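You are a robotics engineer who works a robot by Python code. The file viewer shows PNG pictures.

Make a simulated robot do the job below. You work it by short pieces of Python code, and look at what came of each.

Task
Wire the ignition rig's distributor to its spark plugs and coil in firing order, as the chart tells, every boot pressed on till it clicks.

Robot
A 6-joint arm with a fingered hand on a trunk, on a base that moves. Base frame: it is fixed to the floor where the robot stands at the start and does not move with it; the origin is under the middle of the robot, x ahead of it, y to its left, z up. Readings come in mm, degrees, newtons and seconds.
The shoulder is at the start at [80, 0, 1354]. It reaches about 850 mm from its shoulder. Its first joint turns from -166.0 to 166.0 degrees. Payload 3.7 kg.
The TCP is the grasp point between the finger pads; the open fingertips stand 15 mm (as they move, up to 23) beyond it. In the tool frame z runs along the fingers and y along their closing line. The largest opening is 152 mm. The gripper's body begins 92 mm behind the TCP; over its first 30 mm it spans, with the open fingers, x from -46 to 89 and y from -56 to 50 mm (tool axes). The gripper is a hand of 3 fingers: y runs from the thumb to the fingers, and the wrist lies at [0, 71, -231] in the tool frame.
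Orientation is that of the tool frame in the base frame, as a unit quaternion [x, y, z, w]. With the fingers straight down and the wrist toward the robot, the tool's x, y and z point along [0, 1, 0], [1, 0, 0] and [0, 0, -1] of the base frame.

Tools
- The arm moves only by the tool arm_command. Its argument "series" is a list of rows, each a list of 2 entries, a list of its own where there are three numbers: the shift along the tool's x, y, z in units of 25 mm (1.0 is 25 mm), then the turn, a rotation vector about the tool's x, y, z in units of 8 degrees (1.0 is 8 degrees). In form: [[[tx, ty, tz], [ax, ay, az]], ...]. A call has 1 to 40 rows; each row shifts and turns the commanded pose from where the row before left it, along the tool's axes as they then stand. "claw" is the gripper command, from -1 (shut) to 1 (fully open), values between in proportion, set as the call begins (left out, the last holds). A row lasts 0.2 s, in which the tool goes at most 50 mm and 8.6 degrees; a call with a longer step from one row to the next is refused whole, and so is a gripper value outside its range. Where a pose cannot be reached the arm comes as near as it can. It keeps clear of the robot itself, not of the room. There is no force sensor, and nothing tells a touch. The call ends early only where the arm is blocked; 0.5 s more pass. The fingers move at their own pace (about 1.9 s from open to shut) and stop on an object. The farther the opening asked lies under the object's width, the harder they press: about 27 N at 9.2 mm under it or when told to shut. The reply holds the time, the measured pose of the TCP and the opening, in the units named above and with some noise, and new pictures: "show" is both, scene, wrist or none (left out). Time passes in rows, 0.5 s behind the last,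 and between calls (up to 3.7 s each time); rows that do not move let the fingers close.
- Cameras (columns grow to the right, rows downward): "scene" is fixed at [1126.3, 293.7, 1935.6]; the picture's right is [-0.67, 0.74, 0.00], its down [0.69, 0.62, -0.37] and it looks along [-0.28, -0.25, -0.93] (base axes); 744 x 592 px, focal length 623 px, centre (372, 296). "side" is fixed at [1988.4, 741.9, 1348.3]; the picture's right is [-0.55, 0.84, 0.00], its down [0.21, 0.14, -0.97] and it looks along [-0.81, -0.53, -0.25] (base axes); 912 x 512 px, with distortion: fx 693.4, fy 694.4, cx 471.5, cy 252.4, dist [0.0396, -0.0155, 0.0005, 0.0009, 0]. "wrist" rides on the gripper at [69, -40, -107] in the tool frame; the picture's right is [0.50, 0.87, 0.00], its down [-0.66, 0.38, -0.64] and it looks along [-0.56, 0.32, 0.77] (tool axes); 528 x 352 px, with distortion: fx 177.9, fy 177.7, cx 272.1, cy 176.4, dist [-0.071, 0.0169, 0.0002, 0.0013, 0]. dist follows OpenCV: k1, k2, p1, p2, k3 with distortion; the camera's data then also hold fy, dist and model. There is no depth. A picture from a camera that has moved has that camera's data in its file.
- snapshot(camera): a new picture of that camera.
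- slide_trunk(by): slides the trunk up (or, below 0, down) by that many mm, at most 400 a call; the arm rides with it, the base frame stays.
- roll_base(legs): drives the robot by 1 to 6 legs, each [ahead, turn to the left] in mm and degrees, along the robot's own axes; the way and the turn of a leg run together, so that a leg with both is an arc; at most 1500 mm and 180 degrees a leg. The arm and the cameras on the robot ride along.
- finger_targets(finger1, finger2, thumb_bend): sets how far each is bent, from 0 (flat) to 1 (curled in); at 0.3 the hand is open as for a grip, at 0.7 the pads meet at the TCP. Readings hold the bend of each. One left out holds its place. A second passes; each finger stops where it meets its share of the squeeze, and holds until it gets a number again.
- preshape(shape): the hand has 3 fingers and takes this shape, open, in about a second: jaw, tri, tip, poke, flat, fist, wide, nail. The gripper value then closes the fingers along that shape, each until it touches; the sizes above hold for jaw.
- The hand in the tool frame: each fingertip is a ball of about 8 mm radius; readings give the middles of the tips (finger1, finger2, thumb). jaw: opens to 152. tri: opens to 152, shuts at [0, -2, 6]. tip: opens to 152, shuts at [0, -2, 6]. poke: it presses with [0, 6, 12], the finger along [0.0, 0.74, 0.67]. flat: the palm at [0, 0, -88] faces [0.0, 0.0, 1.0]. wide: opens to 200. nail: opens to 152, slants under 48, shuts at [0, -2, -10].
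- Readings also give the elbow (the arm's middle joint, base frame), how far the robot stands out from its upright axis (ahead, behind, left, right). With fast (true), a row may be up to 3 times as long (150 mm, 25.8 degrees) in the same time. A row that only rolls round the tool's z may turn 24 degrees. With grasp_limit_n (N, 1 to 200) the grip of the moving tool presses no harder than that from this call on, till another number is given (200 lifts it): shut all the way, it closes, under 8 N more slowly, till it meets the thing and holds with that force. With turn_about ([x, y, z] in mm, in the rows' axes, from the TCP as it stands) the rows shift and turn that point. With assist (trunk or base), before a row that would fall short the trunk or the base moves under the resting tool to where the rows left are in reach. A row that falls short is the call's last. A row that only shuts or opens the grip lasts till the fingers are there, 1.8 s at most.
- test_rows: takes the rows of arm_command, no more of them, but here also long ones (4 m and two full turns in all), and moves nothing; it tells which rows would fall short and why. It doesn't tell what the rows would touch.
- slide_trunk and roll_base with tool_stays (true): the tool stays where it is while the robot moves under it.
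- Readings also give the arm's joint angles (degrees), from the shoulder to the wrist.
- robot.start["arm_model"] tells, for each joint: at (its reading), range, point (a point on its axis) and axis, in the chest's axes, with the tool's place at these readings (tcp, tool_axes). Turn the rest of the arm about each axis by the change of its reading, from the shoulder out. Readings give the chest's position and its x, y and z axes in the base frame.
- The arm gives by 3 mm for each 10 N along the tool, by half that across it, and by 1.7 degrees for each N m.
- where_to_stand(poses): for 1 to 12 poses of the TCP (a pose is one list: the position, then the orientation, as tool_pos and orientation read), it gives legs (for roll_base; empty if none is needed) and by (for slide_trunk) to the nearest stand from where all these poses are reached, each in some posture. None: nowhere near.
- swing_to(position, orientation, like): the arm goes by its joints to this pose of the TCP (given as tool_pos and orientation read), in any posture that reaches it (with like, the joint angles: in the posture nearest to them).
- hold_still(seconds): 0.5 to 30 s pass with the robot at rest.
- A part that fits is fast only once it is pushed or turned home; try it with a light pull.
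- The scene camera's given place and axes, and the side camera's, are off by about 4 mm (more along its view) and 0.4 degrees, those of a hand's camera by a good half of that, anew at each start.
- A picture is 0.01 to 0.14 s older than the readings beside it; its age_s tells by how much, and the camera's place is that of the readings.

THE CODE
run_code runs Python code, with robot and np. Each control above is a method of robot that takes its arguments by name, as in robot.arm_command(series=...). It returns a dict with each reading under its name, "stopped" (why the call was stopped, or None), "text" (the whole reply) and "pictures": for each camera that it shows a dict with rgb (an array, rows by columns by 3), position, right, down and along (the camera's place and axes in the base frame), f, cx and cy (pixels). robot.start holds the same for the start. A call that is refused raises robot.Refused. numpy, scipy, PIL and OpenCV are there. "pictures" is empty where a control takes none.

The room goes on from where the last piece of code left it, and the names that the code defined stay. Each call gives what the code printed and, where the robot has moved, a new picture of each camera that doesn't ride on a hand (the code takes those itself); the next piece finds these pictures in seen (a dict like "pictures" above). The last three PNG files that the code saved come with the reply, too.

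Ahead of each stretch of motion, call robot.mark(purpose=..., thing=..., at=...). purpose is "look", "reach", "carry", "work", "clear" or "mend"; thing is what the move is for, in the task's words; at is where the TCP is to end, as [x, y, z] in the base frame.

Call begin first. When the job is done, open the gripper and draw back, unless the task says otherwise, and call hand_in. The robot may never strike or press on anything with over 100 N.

Request:
begin()

```text
The code runs in /workdir/runs/start0.
time_s: 0.0
tool_pos: [478.7, 361.6, 1004.3]
orientation: [0.708, 0.706, 0.0, 0.0]
gripper_width: 151.7
shape: jaw
bend: [0.3, 0.3, 0.3]
fingertips: [[72.8, 42.1, 5.9], [-72.6, 42.5, 6.1], [1.6, -84.1, 6.4]]
joint angles: [-37.7, 77.6, 0.0, 2.3, 25.0, -111.5, 40.3]
elbow: [351.7, 207.4, 1317.5]
trunk travel left (down, up): [-715.0, 125.0]
robot x, y, heading: [-0.5, -4.6, 0.1]
stands out: [611.0, 268.0, 458.0, 304.0]
chest position: [-2.1, 0.5, 1354.8]
chest axes: [[1.0, 0.0, 0.0], [0.0, 1.0, -0.0001], [0.0, 0.0001, 1.0]]
at 0 s; pictures: scene, side
```

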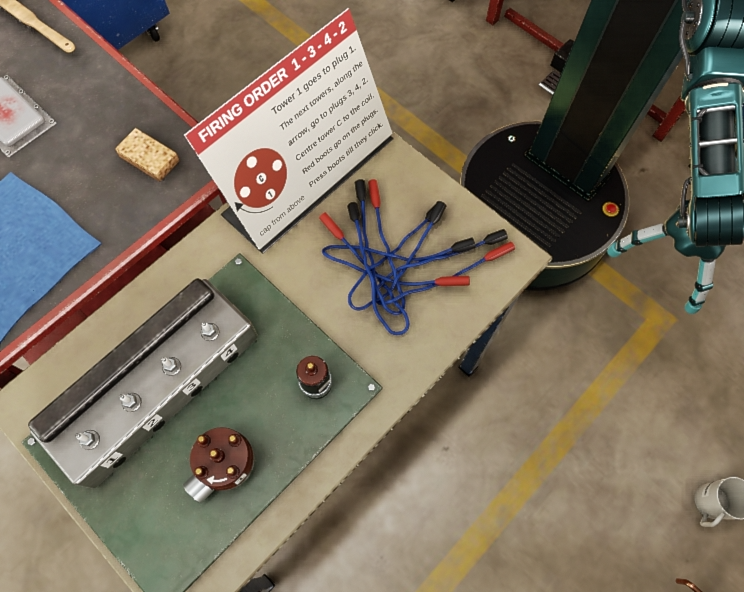

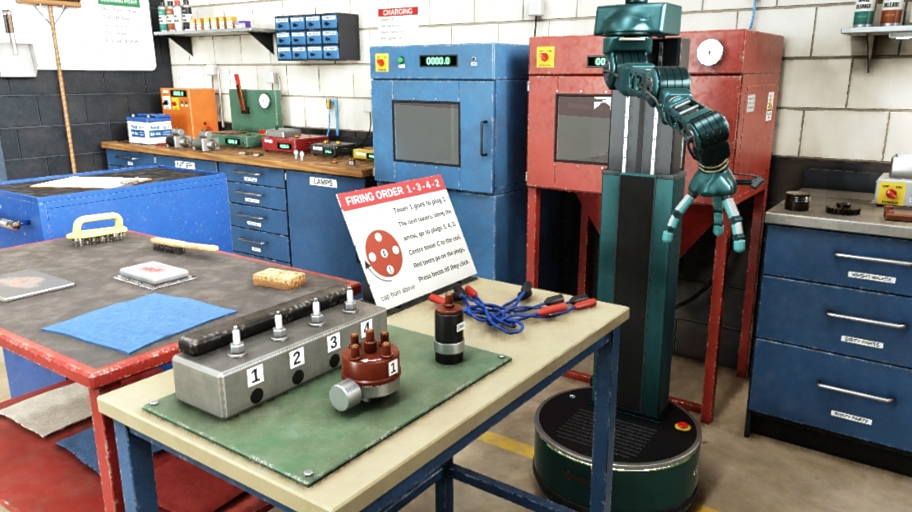

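```python
import numpy as np, cv2, json
from PIL import Image
st=robot.start
print({k:v for k,v in st.items() if k not in('pictures','text')})
for k,p in st['pictures'].items():
    print(k,{a:b for a,b in p.items() if a!='rgb'}, p['rgb'].shape)
def crop(rgb,x0,y0,x1,y1,s,name):
    im=Image.fromarray(rgb[y0:y1,x0:x1]).resize(((x1-x0)*s,(y1-y0)*s),Image.BICUBIC); im.save(name)
sc=st['pictures']['scene']; sd=st['pictures']['side']
crop(sc['rgb'],300,160,540,350,5,'a.png')
crop(sc['rgb'],170,0,410,260,4,'b.png')
crop(sc['rgb'],20,260,350,520,4,'c.png')
```

```text
{'stopped': None, 'time_s': 0.0, 'tool_pos': [478.7, 361.6, 1004.3], 'orientation': [0.708, 0.706, 0.0, 0.0], 'gripper_width': 151.7, 'shape': 'jaw', 'bend': [0.3, 0.3, 0.3], 'fingertips': [[72.8, 42.1, 5.9], [-72.6, 42.5, 6.1], [1.6, -84.1, 6.4]], 'joint angles': [-37.7, 77.6, 0.0, 2.3, 25.0, -111.5, 40.3], 'elbow': [351.7, 207.4, 1317.5], 'trunk travel left (down, up)': [-715.0, 125.0], 'robot x, y, heading': [-0.5, -4.6, 0.1], 'stands out': [611.0, 268.0, 458.0, 304.0], 'chest position': [-2.1, 0.5, 1354.8], 'chest axes': [[1.0, 0.0, 0.0], [0.0, 1.0, -0.0001], [0.0, 0.0001, 1.0]], 'arm_model': {'at': [-37.67, 77.58, 0.0, 2.29, 24.97, -111.5, 40.29], 'range': [[-164.0, 164.0], [-66.0, 124.0], [0.0, 0.0], [2.0, 147.0], [-164.0, 164.0], [-115.0, 55.0], [-172.0, 172.0]], 'point': [[79.9, -0.2, 98.3], [80.0, -0.2, 0.1], [159.1, 60.9, -22.0], [349.8, 208.1, -39.1], [410.1, 254.7, -88.3], [548.8, 361.8, -119.6], [503.8, 361.8, -173.2]], 'axis': [[0.0, 0.0001, -1.0], [0.6111, -0.7916, -0.0001], [0.0, 0.0, 0.0], [0.6111, -0.7916, -0.0001], [0.7792, 0.6016, -0.1758], [0.4952, -0.7629, -0.4157], [-0.643, -0.0001, -0.7658]], 'slides': [False, False, False, False, False, False, False], 'tcp': [478.0, 361.7, -350.2], 'tool_axes':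 [[0.0, 1.0, -0.0001], [1.0, 0.0, -0.0003], [-0.0003, -0.0001, -1.0]]}}
scene {'position': array([1126.3,  293.7, 1935.6]), 'right': array([-0.6698,  0.7425,  0.    ]), 'down': array([ 0.6896,  0.622 , -0.3709]), 'along': array([-0.2754, -0.2485, -0.9287]), 'f': 623.2, 'cx': 372.0, 'cy': 296.0, 'age_s': 0.055} (592, 744, 3)
wrist {'position': array([ 440.3,  432.6, 1110.6]), 'right': array([ 0.8661,  0.4999, -0.0011]), 'down': array([ 0.3833, -0.6627,  0.6434]), 'along': array([ 0.3208, -0.5577, -0.7656]), 'f': 177.9, 'cx': 272.1, 'cy': 176.4, 'fy': 177.7, 'dist': array([-0.071 ,  0.0169,  0.0002,  0.0013,  0.    ]), 'model': 'radial', 'age_s': 0.038} (352, 528, 3)
side {'position': array([1988.4,  741.9, 1348.3]), 'right': array([-0.55  ,  0.8351,  0.    ]), 'down': array([ 0.2076,  0.1367, -0.9686]), 'along': array([-0.8089, -0.5328, -0.2486]), 'f': 693.4, 'cx': 471.5, 'cy': 252.4, 'fy': 694.4, 'dist': array([ 0.0396, -0.0155,  0.0005,  0.0009,  0.    ]), 'model': 'radial', 'age_s': 0.11} (512, 912, 3)
at 0 s; pictures: a.png, b.png, c.png
```

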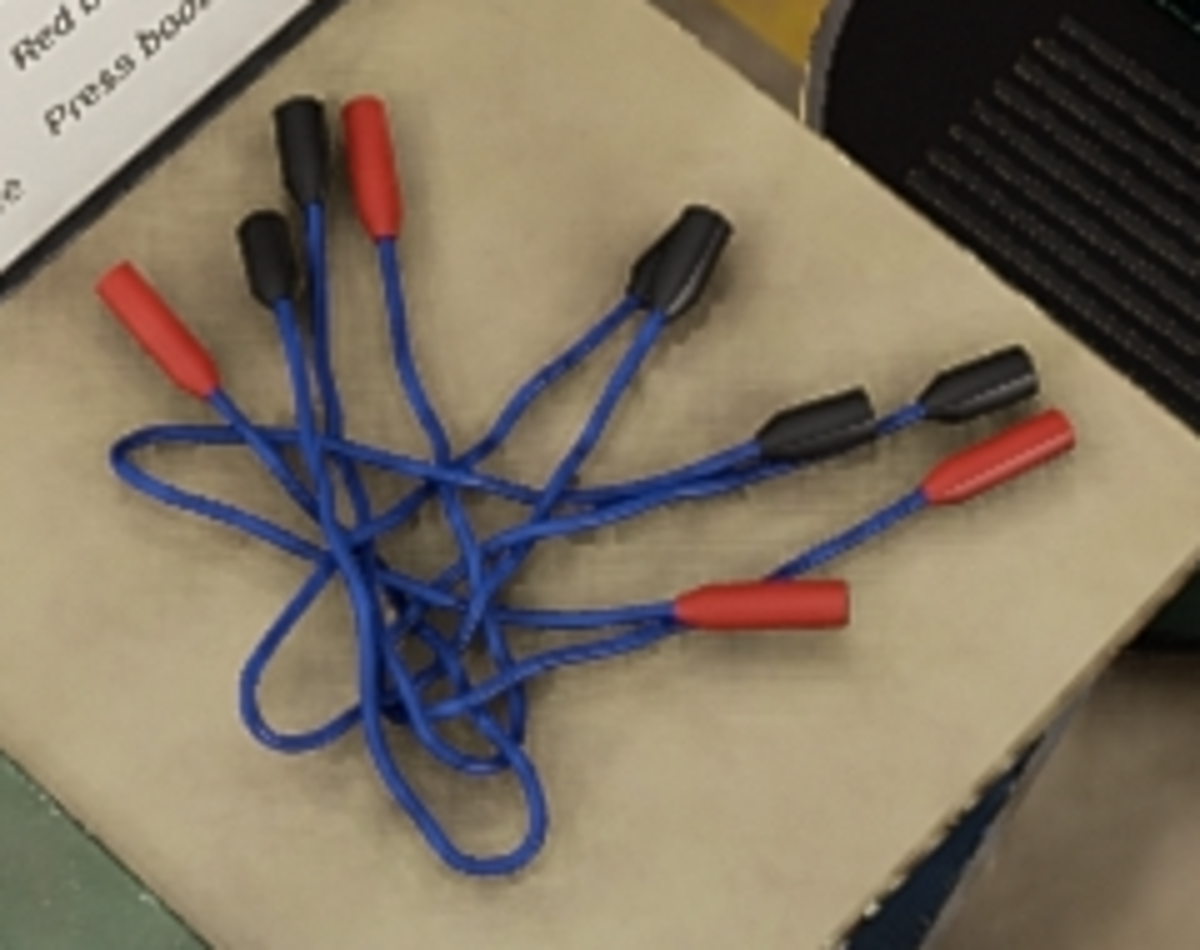

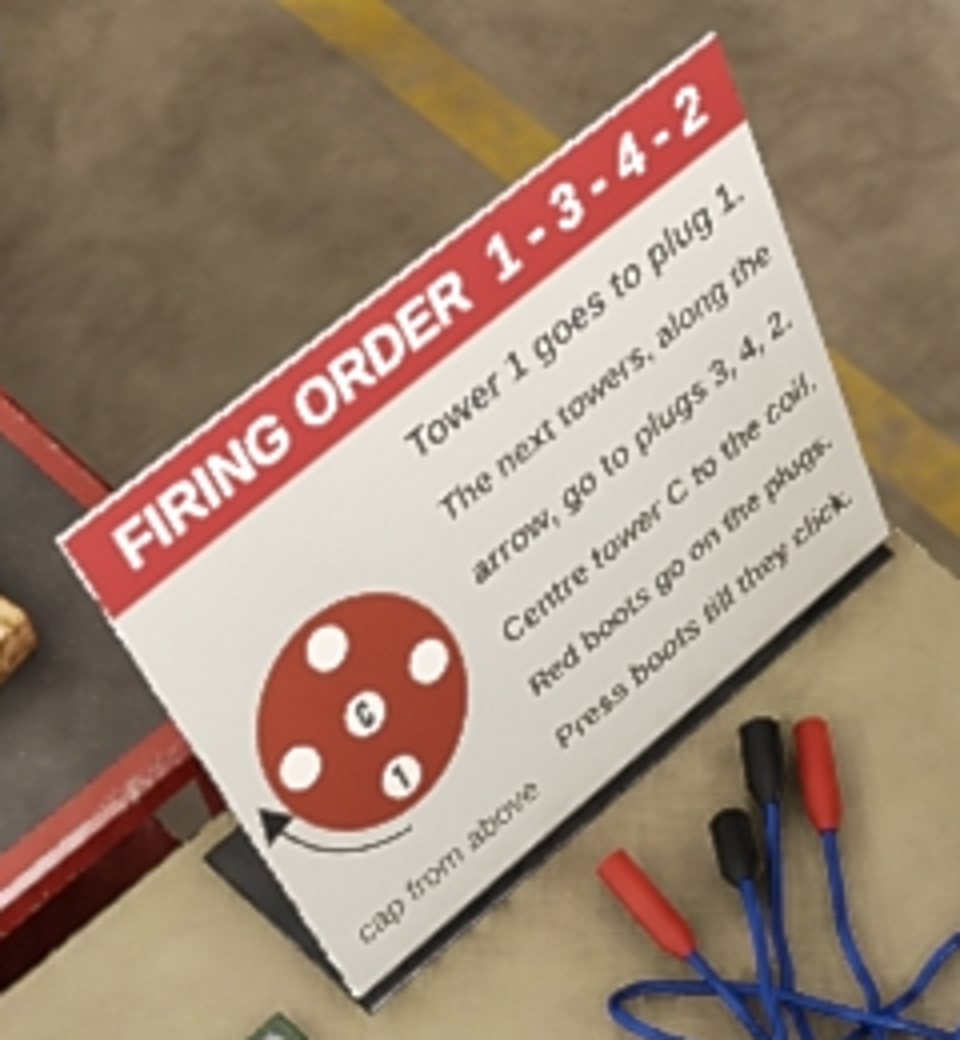

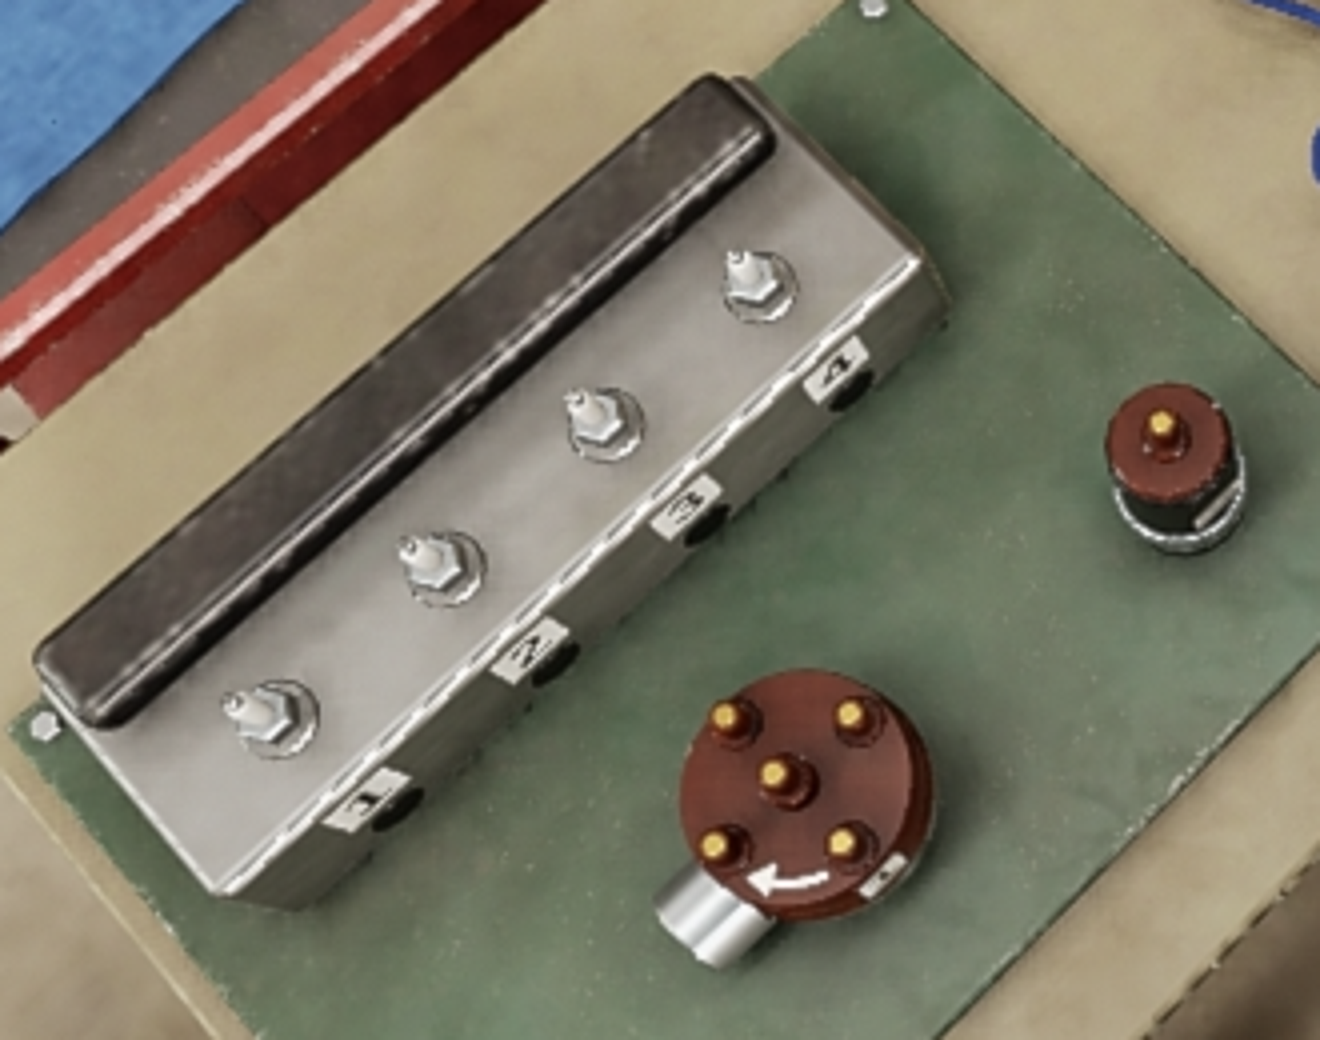

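```python
def avg(cam,n=6):
    ims=[]
    for i in range(n):
        r=robot.snapshot(camera=cam); p=r['pictures'][cam]; ims.append(p['rgb'].astype(float))
    q=dict(p); q['rgb']=np.clip(np.mean(ims,0),0,255).astype(np.uint8); return q
SC=avg('scene'); SD=avg('side'); 
W0=robot.snapshot(camera='wrist')['pictures']['wrist']
def crop(rgb,x0,y0,x1,y1,s,name,grid=0):
    im=cv2.resize(np.ascontiguousarray(rgb[y0:y1,x0:x1]),None,fx=s,fy=s,interpolation=cv2.INTER_CUBIC)
    if grid:
        for x in range((x0//grid+1)*grid,x1,grid):
            X=int((x-x0+.5)*s); cv2.line(im,(X,0),(X,8),(255,255,0),1); cv2.putText(im,str(x),(X-12,20),0,.4,(255,255,0),1)
        for y in range((y0//grid+1)*grid,y1,grid):
            Y=int((y-y0+.5)*s); cv2.line(im,(0,Y),(8,Y),(255,255,0),1); cv2.putText(im,str(y),(10,Y+4),0,.4,(255,255,0),1)
    Image.fromarray(im).save(name)
crop(SD['rgb'],210,270,480,430,5,'a.png',10)
crop(SD['rgb'],410,260,640,360,6,'b.png',10)
crop(W0['rgb'],0,0,528,352,2,'c.png')
```

```text
at 0 s; pictures: a.png, b.png, c.png
```

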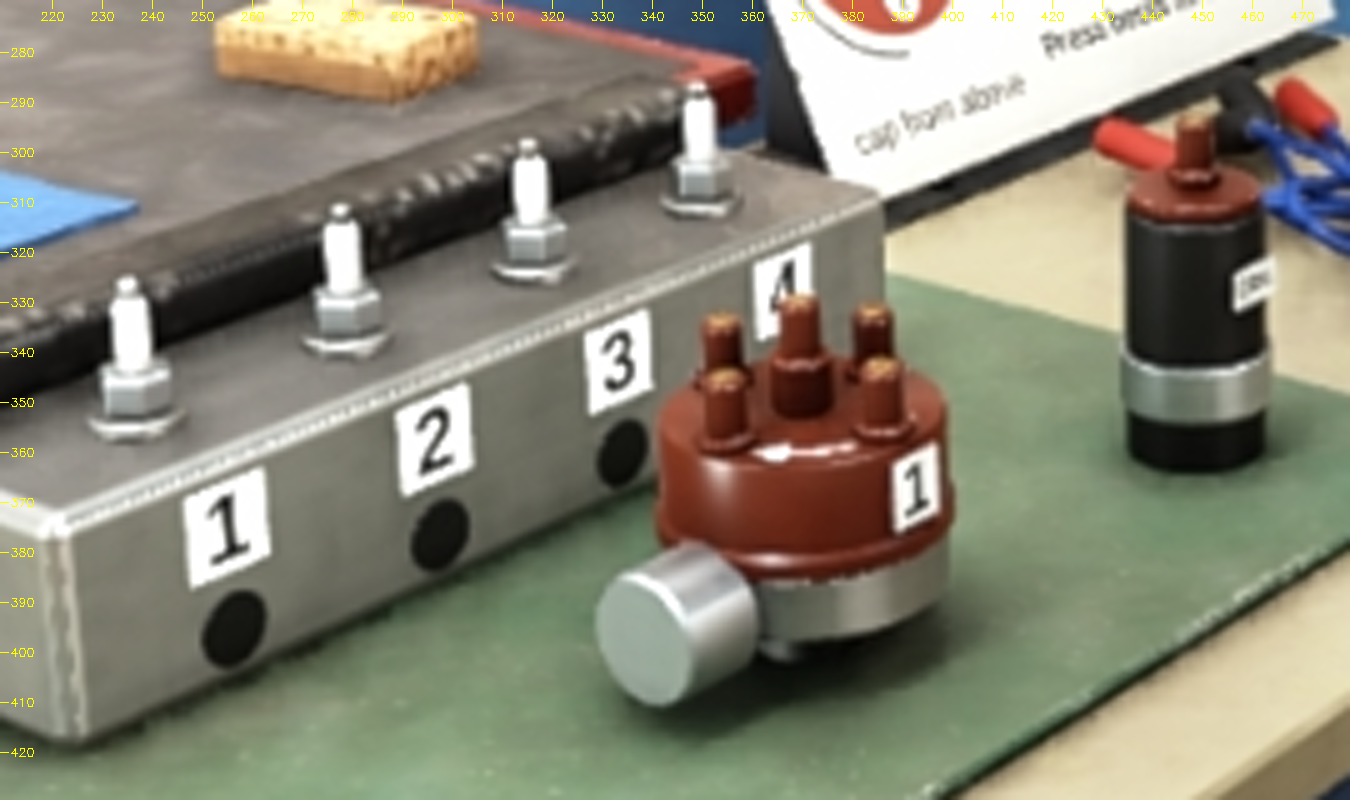

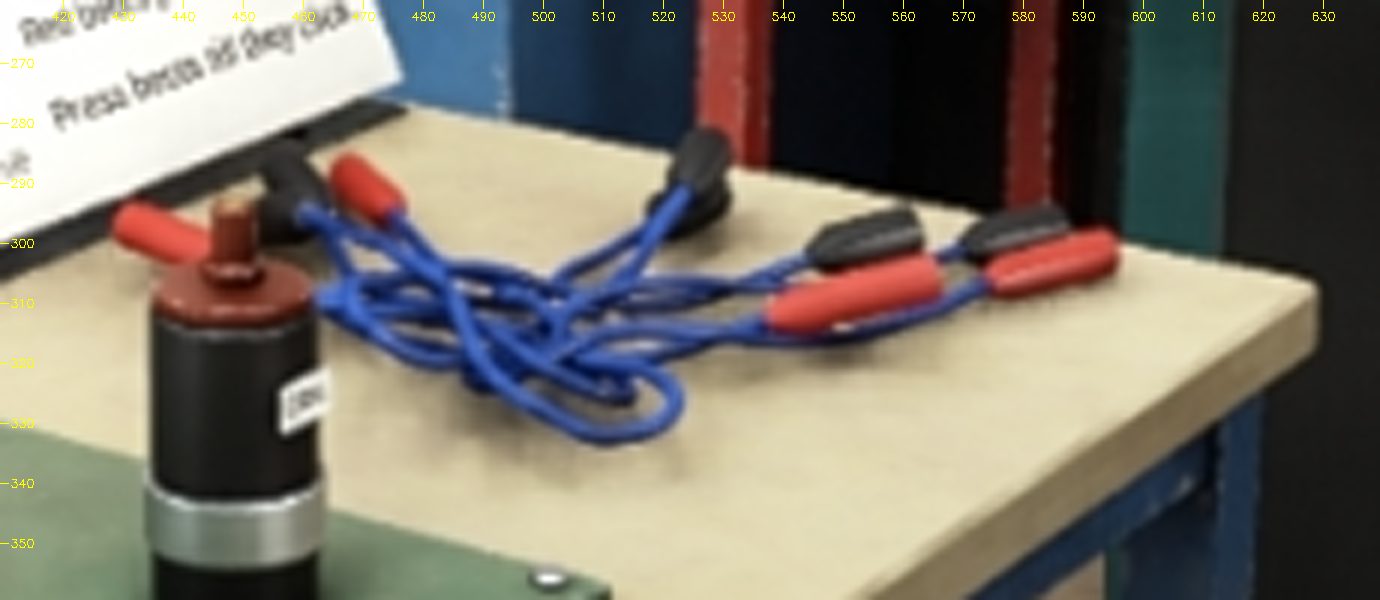

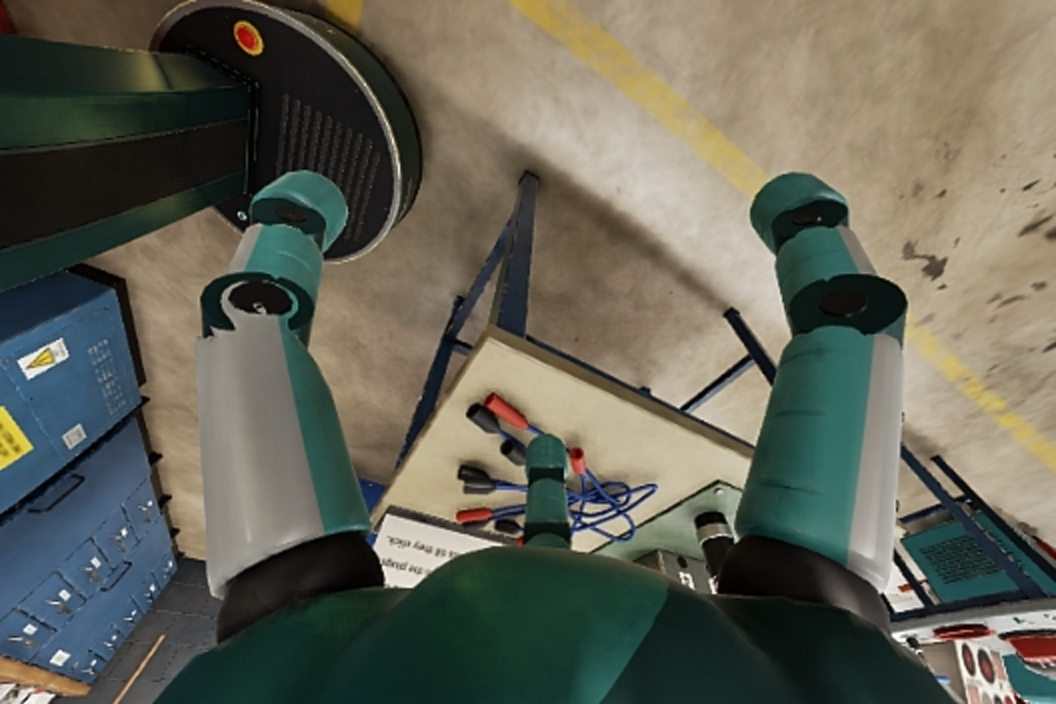

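```python
from scipy.spatial.transform import Rotation as Rot
def Kd(p):
    K=np.array([[p['f'],0,p['cx']],[0,p.get('fy',p['f']),p['cy']],[0,0,1.]]); d=np.array(p.get('dist',np.zeros(5)),float); return K,d
def Rc(p):
    R=np.array([p['right'],p['down'],p['along']],float); u,s,vt=np.linalg.svd(R); return u@vt
def ray(p,uv):
    K,d=Kd(p); n=cv2.undistortPointsIter(np.array(uv,float).reshape(1,1,2),K,d,None,None,(3,50,1e-9)).ravel()
    v=Rc(p).T@np.array([n[0],n[1],1]); return np.array(p['position'],float),v/np.linalg.norm(v)
def proj(p,X):
    K,d=Kd(p); X=np.atleast_2d(np.array(X,float)); Y=(X-p['position'])@Rc(p).T
    uv,_=cv2.projectPoints(Y,np.zeros(3),np.zeros(3),K,d); return uv.reshape(-1,2).squeeze()
def tri(*obs):
    A=np.zeros((3,3)); b=np.zeros(3); rs=[]
    for p,uv in obs:
        o,v=ray(p,uv); M=np.eye(3)-np.outer(v,v); A+=M; b+=M@o; rs.append((o,M))
    X=np.linalg.solve(A,b); return X,[np.linalg.norm(M@(X-o)) for o,M in rs]
def onz(p,uv,z):
    o,v=ray(p,uv); return o+v*(z-o[2])/v[2]
np.set_printoptions(precision=1,suppress=True)
def c2(x,y,x0,y0,s): return ((x+.5)/s+x0-.5,(y+.5)/s+y0-.5)
S1=lambda x,y:c2(x,y,20,260,4); D1=lambda x,y:c2(x,y,210,270,5)
S2=lambda x,y:c2(x,y,300,160,5); D2=lambda x,y:c2(x,y,410,260,6)
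pts={'p1':(S1(233,703),D1(127,281)),'p2':(S1(409,547),D1(340,208)),'p3':(S1(575,399),D1(528,143)),'p4':(S1(737,260),D1(697,87)),
'T1':(S1(845,843),D1(882,366)),'T2':(S1(715,846),D1(724,375)),'T3':(S1(726,716),D1(720,320)),'T4':(S1(851,714),D1(872,311)),'C':(S1(774,774),D1(798,301)),'coil':(S1(1162,423),D1(1194,117)),
'tablecorner':((551,260),D2(1316,285)),'bolt':((372,387),D2(549,578)),
'blockcorner':(S1(220,890),D1(55,525)),'blockcorner2':(S1(918,260),D1(878,192)),
'rA_tip':(S2(112,278),D2(122,222)),'rB_tip':(S2(363,100),D2(345,168)),'rB_neck':(S2(386,238),D2(395,215)),
'rC_tip':(S2(848,602),D2(935,272)),'rC_neck':(S2(678,610),D2(770,318)),
'rD_tip':(S2(1068,428),D2(1113,248)),'rD_neck':(S2(925,492),D2(988,286)),
'kE_tip':(S2(1030,368),D2(1062,222)),'kE_neck':(S2(922,408),D2(962,248)),
'kF_tip':(S2(868,412),D2(915,228)),'kF_neck':(S2(760,446),D2(808,260)),
'kG_tip':(S2(710,215),D2(708,145)),'kG_neck':(S2(660,315),D2(685,190)),
'kH_neck':(S2(636,298),D2(652,222)),'kI_neck':(S2(282,303),D2(305,210)),
'chart_tl':((184.5,134.5),(335,191)),'chart_tr':((348.5,8),(441,175)),'chart_br':((392,134),(477,273))}
P={}
for k,(a,b) in pts.items():
    X,e=tri((SC,a),(SD,b)); P[k]=X; print(k,X,np.round(e,1))
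```

```text
p1 [1316.5 -153.2  955.8] [1.9 1.9]
p2 [1231.2 -150.3  956.1] [2. 2.]
p3 [1146.7 -147.5  956.7] [2. 2.]
p4 [1062.5 -143.6  956.5] [2.5 2.5]
T1 [1194.4   56.7  932. ] [1.4 1.4]
T2 [1228.9   20.4  932.6] [1.1 1.1]
T3 [1192.7  -14.3  932. ] [1.5 1.5]
T4 [1158.7   22.2  932. ] [1.4 1.4]
C [1193.9   21.   946.5] [1. 1.]
coil [993.9  37.7 958.5] [1.4 1.4]
tablecorner [504.9 205.  823.7] [1.7 1.7]
bolt [930.7 114.8 830.3] [1.9 1.9]
blockcorner [1375.3 -121.2  902.3] [0.4 0.4]
blockcorner2 [1005.3 -106.3  905.5] [1.2 1.2]
rA_tip [ 741.5 -192.4  841.4] [3.5 3.5]
rB_tip [ 608.2 -177.   831.7] [2.9 2.9]
rB_neck [ 649.8 -125.9  831.7] [2.1 2.1]
rC_tip [660.4 117.4 856.3] [2. 2.]
rC_neck [699.3  69.4 840.5] [1.3 1.3]
rD_tip [533.7 132.1 833.1] [1. 1.]
rD_neck [591.5 106.6 829.2] [1.4 1.4]
kE_tip [524.2 105.7 836.5] [0.6 0.6]
kE_neck [565.5  83.4 833. ] [1.7 1.7]
kF_tip [586.5  71.9 844.8] [0.7 0.7]
kF_neck [623.6  46.8 837.5] [2.4 2.4]
kG_tip [566.9 -28.4 856.4] [2.6 2.6]
kG_neck [611.8 -14.9 851.7] [1.7 1.7]
kH_neck [603.9 -33.  833. ] [2.5 2.5]
kI_neck [ 706.4 -130.8  848. ] [2.4 2.4]
chart_tl [ 873.7 -350.7 1094.5] [5. 5.]
chart_tr [ 489.9 -340.1 1087.2] [2.2 2.2]
chart_br [ 498.8 -218.7  836.7] [2.5 2.5]
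at 0 s; pictures: none, as the robot has not moved
```

```python
crop(SD['rgb'],590,0,790,270,4,'a.png',20)
crop(SC['rgb'],590,0,744,330,3,'b.png',20)
g=SC['rgb'].astype(np.float32)
bl=cv2.GaussianBlur(g,(0,0),1.2); sh=np.clip(g+1.2*(g-bl),0,255)
sh=(255*(sh/255)**0.7).astype(np.uint8)
crop(sh,335,235,425,340,11,'c.png',10)
```

```text
at 0 s; pictures: a.png, b.png, c.png
```

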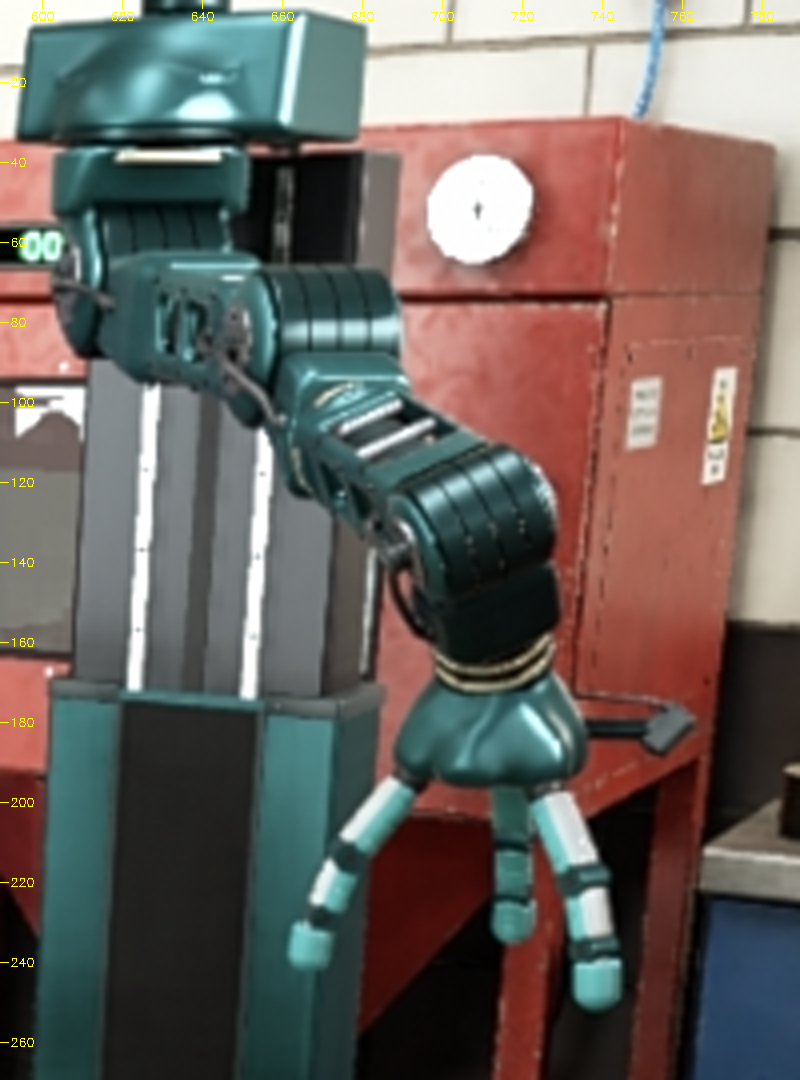

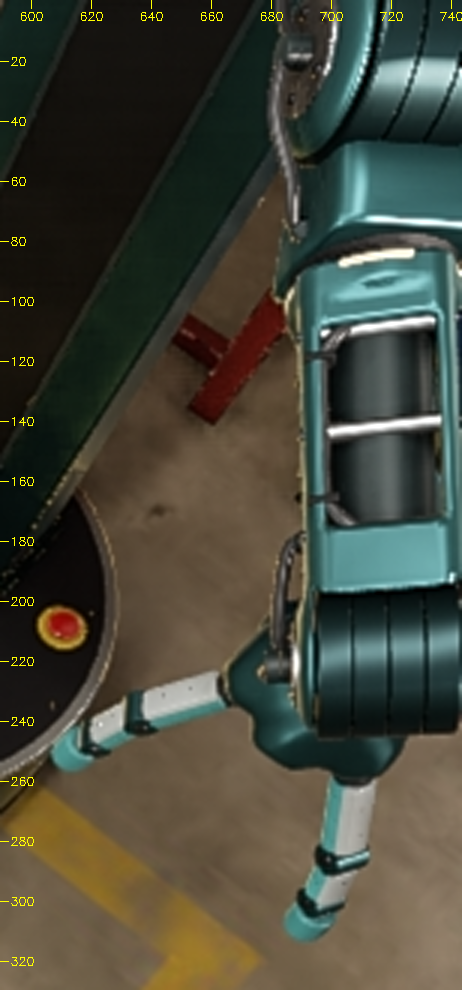

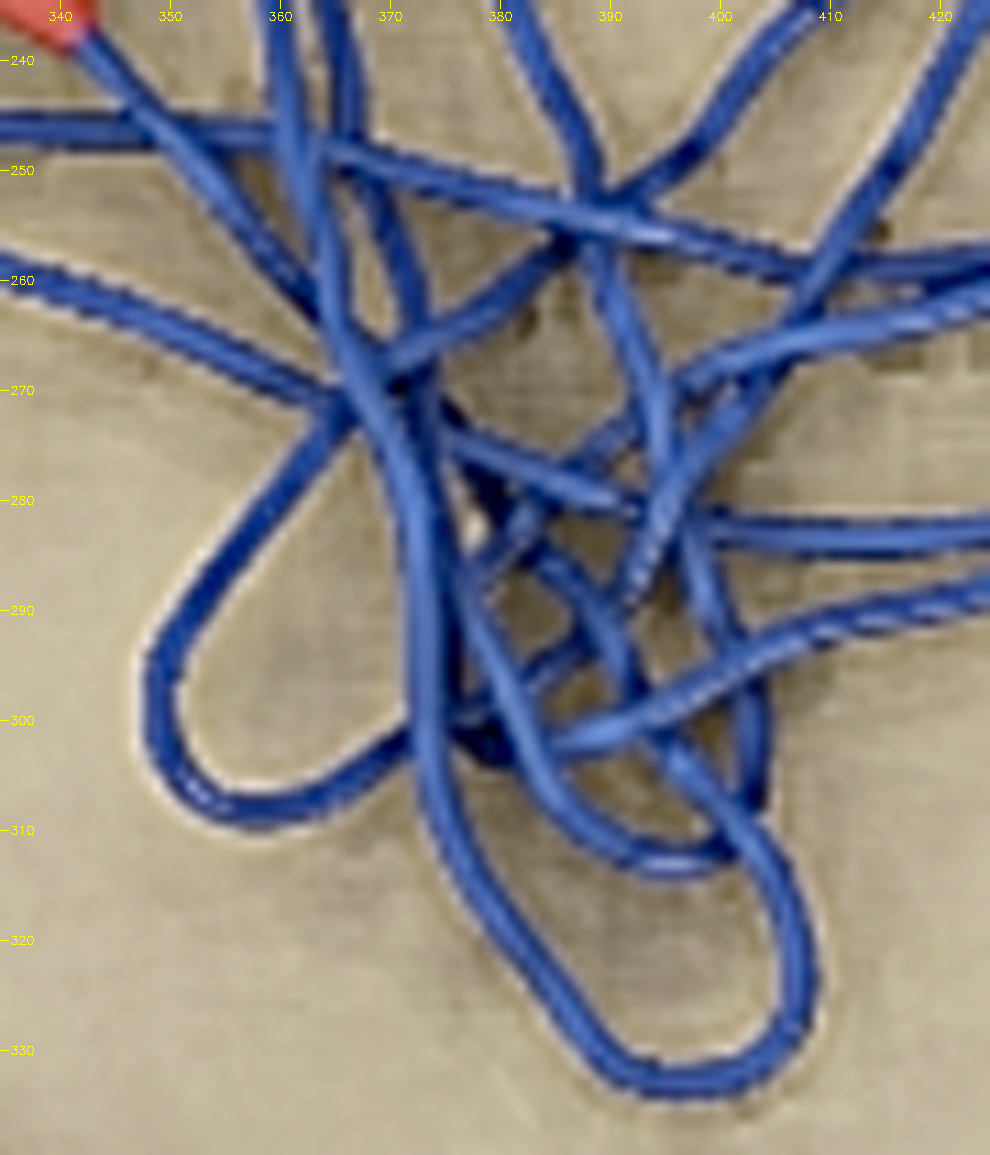

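```python
L={'F-C':[(760,446),(660,482),(560,495),(450,470),(330,440),(180,432),(125,445),(118,470),(170,497),(330,555),(470,605),(540,618),(678,610)],
'I-A':[(282,303),(305,420),(325,510),(365,620),(372,720),(400,800),(460,862),(510,865),(540,820),(520,760),(460,690),(420,625),(330,525),(213,392)],
'J-B':[(315,205),(322,380),(360,520),(375,600),(400,680),(440,750),(490,768),(518,730),(500,640),(455,490),(400,350),(386,238)],
'H-G':[(636,298),(530,390),(480,460),(330,565),(255,660),(248,715),(290,745),(360,715),(440,670),(480,600),(560,490),(660,315)],
'E-D':[(922,408),(800,465),(620,505),(500,545),(400,620),(378,680),(400,715),(450,712),(560,660),(680,622),(780,575),(925,492)]}
for k,v in L.items():
    X=np.array([onz(SC,S2(*q),835) for q in v]); print(k,round(np.linalg.norm(np.diff(X,axis=0),axis=1).sum()))
for n,uv in {'c1':(551,260),'edge':(243,588),'c_far':(0,390),'c_far2':(220,206),'edgeL':(131,590),'c2':(394,131)}.items(): print(n,onz(SC,uv,823))
for n,uv in {'c1':(629,307),'cL':(97,398),'near':(318,511)}.items(): print('side',n,onz(SD,uv,823))
for n,uv in {'b1':(30,441),'b2':(238,261),'b3':(372,387)}.items(): print(n,onz(SC,uv,831))
print('b4',onz(SD,(308,473),831))
print('leg foot',onz(SC,(467,372),0),'mug',onz(SC,(712,505),50),onz(SC,(690,585),50))
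for z in (150,200,250,300): print(z,[onz(SC,uv,z) for uv in [(462,185),(628,200),(545,268),(535,122)]])
print(tri((SC,(610,209)),(SD,(682,426))))
am=st['arm_model']; Q0=np.array(am['at']); AX=np.array(am['axis']); PT=np.array(am['point']); RNG=np.array(am['range'])
T0=np.eye(4); T0[:3,:3]=np.array(am['tool_axes']).T; T0[:3,3]=am['tcp']
JI=[0,1,3,4,5,6]
def fk(q,full=False):
    T=np.eye(4); ps=[];axs=[]
    for i in JI:
        ps.append(T[:3,:3]@PT[i]+T[:3,3]); a=AX[i]/np.linalg.norm(AX[i]); axs.append(T[:3,:3]@a)
        R=Rot.from_rotvec(a*np.radians(q[i]-Q0[i])).as_matrix(); M=np.eye(4); M[:3,:3]=R; M[:3,3]=PT[i]-R@PT[i]; T=T@M
    return (T@T0,np.array(ps),np.array(axs)) if full else T@T0
q=np.array([0,90,0,2,0,0,0.]); T,ps,axs=fk(q,True); np.set_printoptions(precision=2); print(T,ps,axs)
```

```text
F-C 497
I-A 510
J-B 501
H-G 503
E-D 498
c1 [503.8 206.5 823. ]
edge [1314.4  182.   823. ]
c_far [1384.4 -381.9  823. ]
c_far2 [ 857.3 -366.7  823. ]
edgeL [1437.8   49.6  823. ]
c2 [ 481.1 -224.7  823. ]
side c1 [503.7 203.  823. ]
side cL [1437.  -369.8  823. ]
side near [1459.4  165.3  823. ]
b1 [1401.2 -262.7  831. ]
b2 [ 919.3 -245.4  831. ]
b3 [930.  116.5 831. ]
b4 [1415.3  102.3  831. ]
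leg foot [543.2 175.6   0. ] mug [393.  947.7  50. ] [ 616.8 1011.3   50. ]
150 [array([ 101.8, -228. ,  150. ]), array([-219.3,  213.3,  150. ]), array([162.4, 156.1, 150. ]), array([-265.4, -199.5,  150. ])]
200 [array([ 130.4, -213.4,  200. ]), array([-181.6,  215.5,  200. ]), array([189.4, 159.9, 200. ]), array([-226.5, -185.7,  200. ])]
250 [array([ 159.1, -198.8,  250. ]), array([-143.9,  217.8,  250. ]), array([216.4, 163.8, 250. ]), array([-187.5, -171.9,  250. ])]
300 [array([ 187.8, -184.2,  300. ]), array([-106.2,  220. ,  300. ]), array([243.4, 167.7, 300. ]), array([-148.5, -158.1,  300. ])]
(array([-73.9, 192.5, 256.6]), [np.float64(2.4257726020510533), np.float64(2.4257726020509116)])
[[  0.    -0.67   0.74 902.73]
 [  1.    -0.    -0.    -0.32]
 [  0.     0.74   0.67 110.99]
 [  0.     0.     0.     1.  ]] [[ 79.9   -0.2   98.3 ]
 [ 79.97  -0.26   0.1 ]
 [421.28  -0.27  35.11]
 [506.13  -0.23   3.01]
 [684.03  -0.23   9.22]
 [753.97  -0.23  11.67]] [[ 0.    0.   -1.  ]
 [-0.   -1.   -0.  ]
 [-0.   -1.   -0.  ]
 [ 1.   -0.    0.03]
 [-0.   -1.   -0.  ]
 [ 1.   -0.    0.03]]
at 0 s; pictures: none, as the robot has not moved
```

```python
np.set_printoptions(precision=1,suppress=True)
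Tz,psz,axz=fk(np.array([0,90,0,2,0,0,0.]),True)
Wt=Tz[:3,:3].T@(psz[4]-Tz[:3,3]); print(Wt)
SH=psz[1]; u1=psz[2]-SH; u2=psz[4]-psz[2]; l1=np.hypot(u1[0],u1[2]); l2=np.hypot(u2[0],u2[2]); a1=np.arctan2(u1[2],u1[0]); a2=np.arctan2(u2[2],u2[0])
# sign test
Tt,pt_,_=fk(np.array([0,80,0,12,0,0,0.]),True); print(l1,l2,np.degrees([a1,a2]),pt_[2],pt_[4])
fa=axz[3]; fb=axz[4]; B=np.array([fa,fb,np.cross(fa,fb)]).T; u,s,vt=np.linalg.svd(B); B=u@vt
def ik(Tc):
    W=Tc[:3,3]+Tc[:3,:3]@Wt; d=W-SH; r=np.hypot(d[0],d[1]); D=np.hypot(r,d[2]); out=[]
    c=(D*D-l1*l1-l2*l2)/(2*l1*l2)
    if abs(c)>1: return out
    q1=-np.degrees(np.arctan2(d[1],d[0]))
    for sg in (1,-1):
        e=sg*np.arccos(c); th1=np.arctan2(d[2],r)-np.arctan2(l2*np.sin(e),l1+l2*np.cos(e))
        q2=90+np.degrees(th1-a1); q4=2+np.degrees(e-(a2-a1))
        if not(RNG[1,0]<=q2<=RNG[1,1] and RNG[3,0]<=q4<=RNG[3,1]): continue
        R3=Rot.from_euler('z',-q1,degrees=True).as_matrix()@Rot.from_euler('y',-(q2-90+q4-2),degrees=True).as_matrix()
        M=B.T@R3.T@Tc[:3,:3]@Tz[:3,:3].T@B
        b=np.arccos(np.clip(M[0,0],-1,1))
        for s_ in (1,-1):
            bb=s_*b; a=np.arctan2(s_*M[1,0],-s_*M[2,0]); cc=np.arctan2(s_*M[0,1],s_*M[0,2])
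            q=np.array([q1,q2,0,q4,*np.degrees([a,bb,cc])])
            if all(RNG[i,0]<=q[i]<=RNG[i,1] for i in JI): out.append(q)
    return out
for s in ik(T0): print(s, np.abs(fk(s)-T0).max())
qq=np.array([20,40,0,70,30,-50,60.]); print(ik(fk(qq)))
```

```text
[   0.1   70.7 -230.6]
343.09994161849914 264.01745122551847 [ 5.9 -5.6] [422.2  -0.3 -24.7] [684.9  -0.2 -50.6]
[ -37.7   77.5    0.     2.4   25.  -111.6   40.3] 0.11720918718145867
[array([  20.,   40.,    0.,   70., -150.,   50., -120.]), array([ 20.,  40.,   0.,  70.,  30., -50.,  60.])]
at 0 s; pictures: none, as the robot has not moved
```

```python
def unit(v): v=np.array(v,float); return v/np.linalg.norm(v)
def gframe(a,n,al):
    a=unit(a); n=np.array(n,float); n=unit(n-a*(n@a)); c,s=np.cos(np.radians(al)),np.sin(np.radians(al))
    z=n*c+a*s; x=-a*c+n*s; return np.array([x,np.cross(z,x),z]).T
def az(d): return np.array([np.cos(np.radians(d)),np.sin(np.radians(d)),0])
DN=np.array([0,0,-1.])
def TT(p,R): T=np.eye(4); T[:3,:3]=R; T[:3,3]=p; return T
def chestT(x,y,h,z): return TT([x,y,z],Rot.from_euler('z',h,degrees=True).as_matrix())
def marg(q): return min(min(q[i]-RNG[i,0],RNG[i,1]-q[i]) for i in JI)
def best(C,T):
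    s=ik(np.linalg.inv(C)@T); return max([marg(q) for q in s],default=-1)
picks={'rA':([750,-170,835],260),'rB':([630,-150,832],231),'kI':([695,-150,848],238),'kJ':([635,-175,835],235),'kG':([585,-22,854],196),'kF':([600,62,841],146),'kE':([540,97,835],152),'rC':([680,93,848],129),'rD':([560,120,831],156)}
al=30
for (bx,by,bz) in [(700,430,1400),(850,430,1400),(850,430,1300),(1000,430,1350),(1100,430,1300),(1200,430,1300)]:
    C=chestT(bx,by,-90,bz); print('stand',bx,by,bz)
    print('  ',{k:int(best(C,TT(p,gframe(az(d),DN,al)))) for k,(p,d) in picks.items()})
    for k in ['C','coil','p1','p2','p3','p4']:
        print('  ',k,[(f,int(m)) for f in range(-210,60,15) if (m:=best(C,TT(P[k]+[0,0,10],gframe(DN,az(f),al))))>4])
```

```text
stand 700 430 1400
   {'rA': 33, 'rB': 23, 'kI': 19, 'kJ': 29, 'kG': -1, 'kF': -1, 'kE': -1, 'rC': -1, 'rD': -1}
   C [(-105, 8), (-90, 19), (-75, 43), (-60, 65), (-45, 65), (-30, 51), (-15, 34), (0, 22)]
   coil [(-165, 22), (-150, 10), (-105, 9), (-90, 32), (-75, 31), (-60, 31), (-45, 34), (-30, 22), (-15, 6)]
   p1 []
   p2 []
   p3 [(-105, 14), (-90, 38), (-75, 57), (-60, 57), (-45, 48)]
   p4 [(-120, 13), (-105, 23), (-90, 60), (-75, 67), (-60, 62), (-45, 45), (-30, 31)]
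stand 850 430 1400
   {'rA': 45, 'rB': 36, 'kI': 31, 'kJ': 24, 'kG': 8, 'kF': -1, 'kE': -1, 'rC': -1, 'rD': -1}
   C [(-150, 16), (-135, 8), (-105, 4), (-90, 27), (-75, 41), (-60, 40), (-45, 43), (-30, 31), (-15, 14)]
   coil [(-195, 5), (-180, 11), (-120, 4), (-105, 23), (-90, 21), (-75, 21), (-60, 25), (-45, 9)]
   p1 [(-90, 26), (-75, 49), (-60, 50), (-45, 39)]
   p2 [(-120, 15), (-105, 24), (-90, 57), (-75, 72), (-60, 65), (-45, 48), (-30, 34)]
   p3 [(-135, 5), (-120, 12), (-105, 32), (-90, 60), (-75, 59), (-60, 54), (-45, 37), (-30, 22)]
   p4 [(-150, 6), (-120, 17), (-105, 51), (-90, 49), (-75, 51), (-60, 42), (-45, 26), (-30, 12), (-15, 5)]
stand 850 430 1300
   {'rA': 29, 'rB': 20, 'kI': 16, 'kJ': 24, 'kG': -1, 'kF': -1, 'kE': -1, 'rC': -1, 'rD': -1}
   C [(-165, 19), (-120, 8), (-105, 22), (-90, 29), (-75, 23), (-60, 22), (-45, 25), (-30, 22), (-15, 7)]
   coil [(-150, 7), (-135, 14), (-120, 11), (-105, 4), (-60, 6)]
   p1 [(-105, 16), (-90, 48), (-75, 72), (-60, 62), (-45, 49), (-30, 36)]
   p2 [(-135, 8), (-120, 7), (-105, 32), (-90, 58), (-75, 54), (-60, 51), (-45, 38), (-30, 24), (-15, 13)]
   p3 [(-120, 22), (-105, 44), (-90, 43), (-75, 42), (-60, 42), (-45, 28), (-30, 14)]
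   p4 [(-135, 15), (-120, 33), (-105, 36), (-90, 32), (-75, 34), (-60, 32), (-45, 18), (-30, 5)]
stand 1000 430 1350
   {'rA': 53, 'rB': 19, 'kI': 40, 'kJ': -1, 'kG': 20, 'kF': -1, 'kE': -1, 'rC': -1, 'rD': 6}
   C [(-195, 4), (-180, 10), (-120, 11), (-105, 22), (-90, 17), (-75, 17), (-60, 20), (-45, 18)]
   coil [(-150, 7), (-135, 12), (-120, 8), (-105, 7), (-90, 10), (-75, 6)]
   p1 [(-120, 10), (-105, 36), (-90, 55), (-75, 53), (-60, 50), (-45, 35), (-30, 21), (-15, 11)]
   p2 [(-120, 24), (-105, 48), (-90, 43), (-75, 44), (-60, 40), (-45, 24), (-30, 10)]
   p3 [(-135, 15), (-120, 38), (-105, 38), (-90, 36), (-75, 40), (-60, 28), (-45, 13)]
   p4 [(-180, 4), (-150, 9), (-135, 28), (-120, 35), (-105, 32), (-90, 34), (-75, 33), (-60, 17), (-45, 4)]
stand 1100 430 1300
   {'rA': 56, 'rB': -1, 'kI': 45, 'kJ': -1, 'kG': -1, 'kF': -1, 'kE': -1, 'rC': -1, 'rD': -1}
   C [(-150, 9), (-135, 16), (-120, 8), (-75, 5), (-60, 10)]
   coil [(-195, 6), (-180, 13), (-165, 10)]
   p1 [(-165, 5), (-135, 14), (-120, 33), (-105, 39), (-90, 35), (-75, 36), (-60, 33), (-45, 19), (-30, 6)]
   p2 [(-180, 6), (-150, 9), (-135, 25), (-120, 35), (-105, 29), (-90, 28), (-75, 32), (-60, 22), (-45, 9)]
   p3 [(-195, 9), (-165, 5), (-150, 19), (-135, 34), (-120, 27), (-105, 25), (-90, 27), (-75, 26), (-60, 12)]
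   p4 [(-210, 17), (-165, 14), (-150, 30), (-135, 28), (-120, 24), (-105, 25), (-90, 30), (-75, 17)]
stand 1200 430 1300
   {'rA': -1, 'rB': -1, 'kI': -1, 'kJ': -1, 'kG': -1, 'kF': -1, 'kE': -1, 'rC': -1, 'rD': -1}
   C [(-165, 9), (-150, 13), (-135, 6), (-90, 5), (-75, 6)]
   coil [(-210, 6), (-195, 14), (-180, 16), (-165, 8), (-150, 4), (-135, 4), (-120, 9), (-105, 8)]
   p1 [(-180, 4), (-150, 11), (-135, 27), (-120, 34), (-105, 29), (-90, 29), (-75, 33), (-60, 21), (-45, 7)]
   p2 [(-195, 7), (-165, 6), (-150, 21), (-135, 34), (-120, 27), (-105, 25), (-90, 28), (-75, 25), (-60, 11)]
   p3 [(-210, 16), (-165, 16), (-150, 32), (-135, 29), (-120, 25), (-105, 26), (-90, 30), (-75, 16)]
   p4 [(-210, 4), (-180, 10), (-165, 26), (-150, 34), (-135, 28), (-120, 27), (-105, 31), (-90, 22), (-75, 8)]
at 0 s; pictures: none, as the robot has not moved
```

```python
print([onz(SC,uv,256) for uv in [(524,158),(585,203),(610,185)]])
print([onz(SD,uv,256) for uv in [(595,403),(650,419),(668,408)]])
print('rim',[np.hypot(*onz(SC,uv,256)[:2]).round() for uv in [(462,180),(628,205),(560,262),(500,128),(600,248),(490,225)]])
def gframe(a,n,al,cfg='A'):
    a=unit(a); n=np.array(n,float); n=unit(n-a*(n@a)); c,s=np.cos(np.radians(al)),np.sin(np.radians(al))
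    z=n*c+a*s; x=-a*c+n*s
    if cfg=='B': x=-x
    return np.array([x,np.cross(z,x),z]).T
def rngs(l):
    return [f for f in l]
for (bx,by,bz) in [(900,420,1400),(1000,420,1400),(1000,420,1300),(1100,420,1350)]:
    C=chestT(bx,by,-90,bz); print('stand',bx,by,bz)
    for cfg in 'AB':
        print('  ',cfg,{k:int(best(C,TT(p,gframe(az(d),DN,30,cfg)))) for k,(p,d) in picks.items()})
        for k,p in [('heap',[720,0,835]),('land',[880,-80,835]),('land2',[1350,80,840])]:
            print('     ',k,[f for f in range(0,360,20) if best(C,TT(p,gframe(az(f),DN,30,cfg)))>6])
        for k in ['C','coil','p1','p3','p4']:
            print('     ',k,[f for f in range(-210,60,15) if best(C,TT(P[k]+[0,0,10],gframe(DN,az(f),30,cfg)))>6])
```

```text
[array([ -47.2, -113.2,  256. ]), array([-41.5, 125.4, 256. ]), array([-147.1,  146.3,  256. ])]
[array([ -67.1, -105.2,  256. ]), array([-61.4,  89.7, 256. ]), array([-170. ,  113.7,  256. ])]
rim [np.float64(256.0), np.float64(260.0), np.float64(254.0), np.float64(256.0), np.float64(254.0), np.float64(220.0)]
stand 900 420 1400
   A {'rA': 50, 'rB': 34, 'kI': 36, 'kJ': 21, 'kG': 14, 'kF': -1, 'kE': 3, 'rC': -1, 'rD': -1}
      heap [0, 20, 40, 220, 240, 260, 280, 300, 340]
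      land [0, 20, 40, 240, 260, 280, 300, 320]
      land2 [0, 20, 40, 60, 300, 320, 340]
      C [-165, -150, -105, -90, -75, -60, -45, -30, -15]
      coil [-195, -180, -120, -105, -90, -75, -60]
      p1 [-105, -90, -75, -60, -45, -30]
      p3 [-150, -120, -105, -90, -75, -60, -45, -30, -15]
      p4 [-165, -120, -105, -90, -75, -60, -45, -30]
   B {'rA': 40, 'rB': 51, 'kI': 50, 'kJ': 41, 'kG': 59, 'kF': 0, 'kE': 12, 'rC': 18, 'rD': 20}
      heap [80, 100, 120, 140, 180, 200, 220, 240, 260]
      land [140, 160, 180, 200, 220, 240, 260, 280, 300]
      land2 [0, 240, 260, 280, 300, 320, 340]
      C [-75, -60, -45, -30, -15, 0]
      coil [-90, -75, -60, -45, -30, 45]
      p1 [-60, -45, -30, -15, 0]
      p3 [-105, -90, -75, -60, -45, -30, -15, 0]
      p4 [-105, -90, -75, -60, -45, -30, -15]
stand 1000 420 1400
   A {'rA': 51, 'rB': -1, 'kI': 42, 'kJ': -1, 'kG': 29, 'kF': -1, 'kE': -1, 'rC': -1, 'rD': -1}
      heap [0, 200, 220, 240, 260, 280, 300, 320, 340]
      land [0, 20, 220, 240, 260, 280, 300, 340]
      land2 [0, 20, 60, 80, 280, 300, 320, 340]
      C [-195, -180, -165, -105, -90, -75, -60, -45]
      coil [-210, -135, -120, -105, -90, -75]
      p1 [-135, -120, -105, -90, -75, -60, -45, -30]
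      p3 [-165, -120, -105, -90, -75, -60, -45]
      p4 [-180, -135, -120, -105, -90, -75, -60, -45]
   B {'rA': -1, 'rB': -1, 'kI': 42, 'kJ': -1, 'kG': 63, 'kF': 7, 'kE': 26, 'rC': 7, 'rD': 36}
      heap [100, 120, 140, 160, 180, 200, 220, 240, 260, 300]
      land [120, 140, 160, 200, 220, 240, 260, 280, 300]
      land2 [0, 200, 220, 260, 280, 300, 320, 340]
      C [-75, -60, -45, -30, -15, 45]
      coil [-105, -90, -75, -60]
      p1 [-90, -75, -60, -45, -30, -15, 0]
      p3 [-105, -90, -75, -60, -45, -30, -15, 15]
      p4 [-120, -105, -90, -75, -60, -45, -30, 15]
stand 1000 420 1300
   A {'rA': 44, 'rB': 38, 'kI': 32, 'kJ': 43, 'kG': 12, 'kF': -1, 'kE': 0, 'rC': -1, 'rD': -1}
      heap [0, 20, 220, 240, 260, 280, 300, 340]
      land [0, 20, 40, 60, 240, 260, 280, 300, 320]
      land2 [0, 20, 80, 100, 120, 320, 340]
      C [-135, -120, -105, -90, -75, -60, -45]
      coil [-165, -150]
      p1 [-150, -120, -105, -90, -75, -60, -45, -30]
      p3 [-180, -150, -135, -120, -105, -90, -75, -60, -45]
      p4 [-195, -150, -135, -120, -105, -90, -75, -60]
   B {'rA': 22, 'rB': 41, 'kI': 32, 'kJ': 42, 'kG': 44, 'kF': 11, 'kE': 28, 'rC': -1, 'rD': 35}
      heap [80, 100, 120, 160, 180, 200, 220, 240]
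      land [100, 120, 140, 200, 220, 240, 260]
      land2 [160, 180, 200, 220, 260, 280, 300, 320, 340]
      C [-75, -60, -45, -30, -15, 0, 15]
      coil [-30, -15]
      p1 [-90, -75, -60, -45, -30, -15, 0, 15]
      p3 [-105, -90, -75, -60, -45, -30, -15, 0]
      p4 [-105, -90, -75, -60, -45, -30, -15, 30]
stand 1100 420 1350
   A {'rA': 47, 'rB': -1, 'kI': 32, 'kJ': -1, 'kG': -1, 'kF': -1, 'kE': -1, 'rC': -1, 'rD': -1}
      heap [180, 200, 220, 240, 260, 280, 320]
      land [0, 220, 240, 260, 280, 300, 340]
      land2 [0, 20, 60, 80, 100, 300, 320, 340]
      C [-135, -120, -105, -90, -75, -60]
      coil [-165, -150, -135, -120, -105]
      p1 [-165, -135, -120, -105, -90, -75, -60, -45, -30]
      p3 [-195, -150, -135, -120, -105, -90, -75, -60]
      p4 [-165, -150, -135, -120, -105, -90, -75]
   B {'rA': -1, 'rB': -1, 'kI': -1, 'kJ': -1, 'kG': 46, 'kF': 15, 'kE': 37, 'rC': -1, 'rD': 46}
      heap [120, 160, 180, 200, 220, 240, 260]
      land [120, 140, 180, 200, 220, 240, 260, 280]
      land2 [160, 180, 200, 220, 260, 280, 300, 320]
      C [-90, -75, -60, -45, -30, -15]
      coil [-120, -105, -90, -75, -60]
      p1 [-105, -90, -75, -60, -45, -30, -15, 0, 30]
      p3 [-105, -90, -75, -60, -45, -30, -15]
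      p4 [-120, -105, -90, -75, -60, -45, -30, 15]
at 0 s; pictures: none, as the robot has not moved
```

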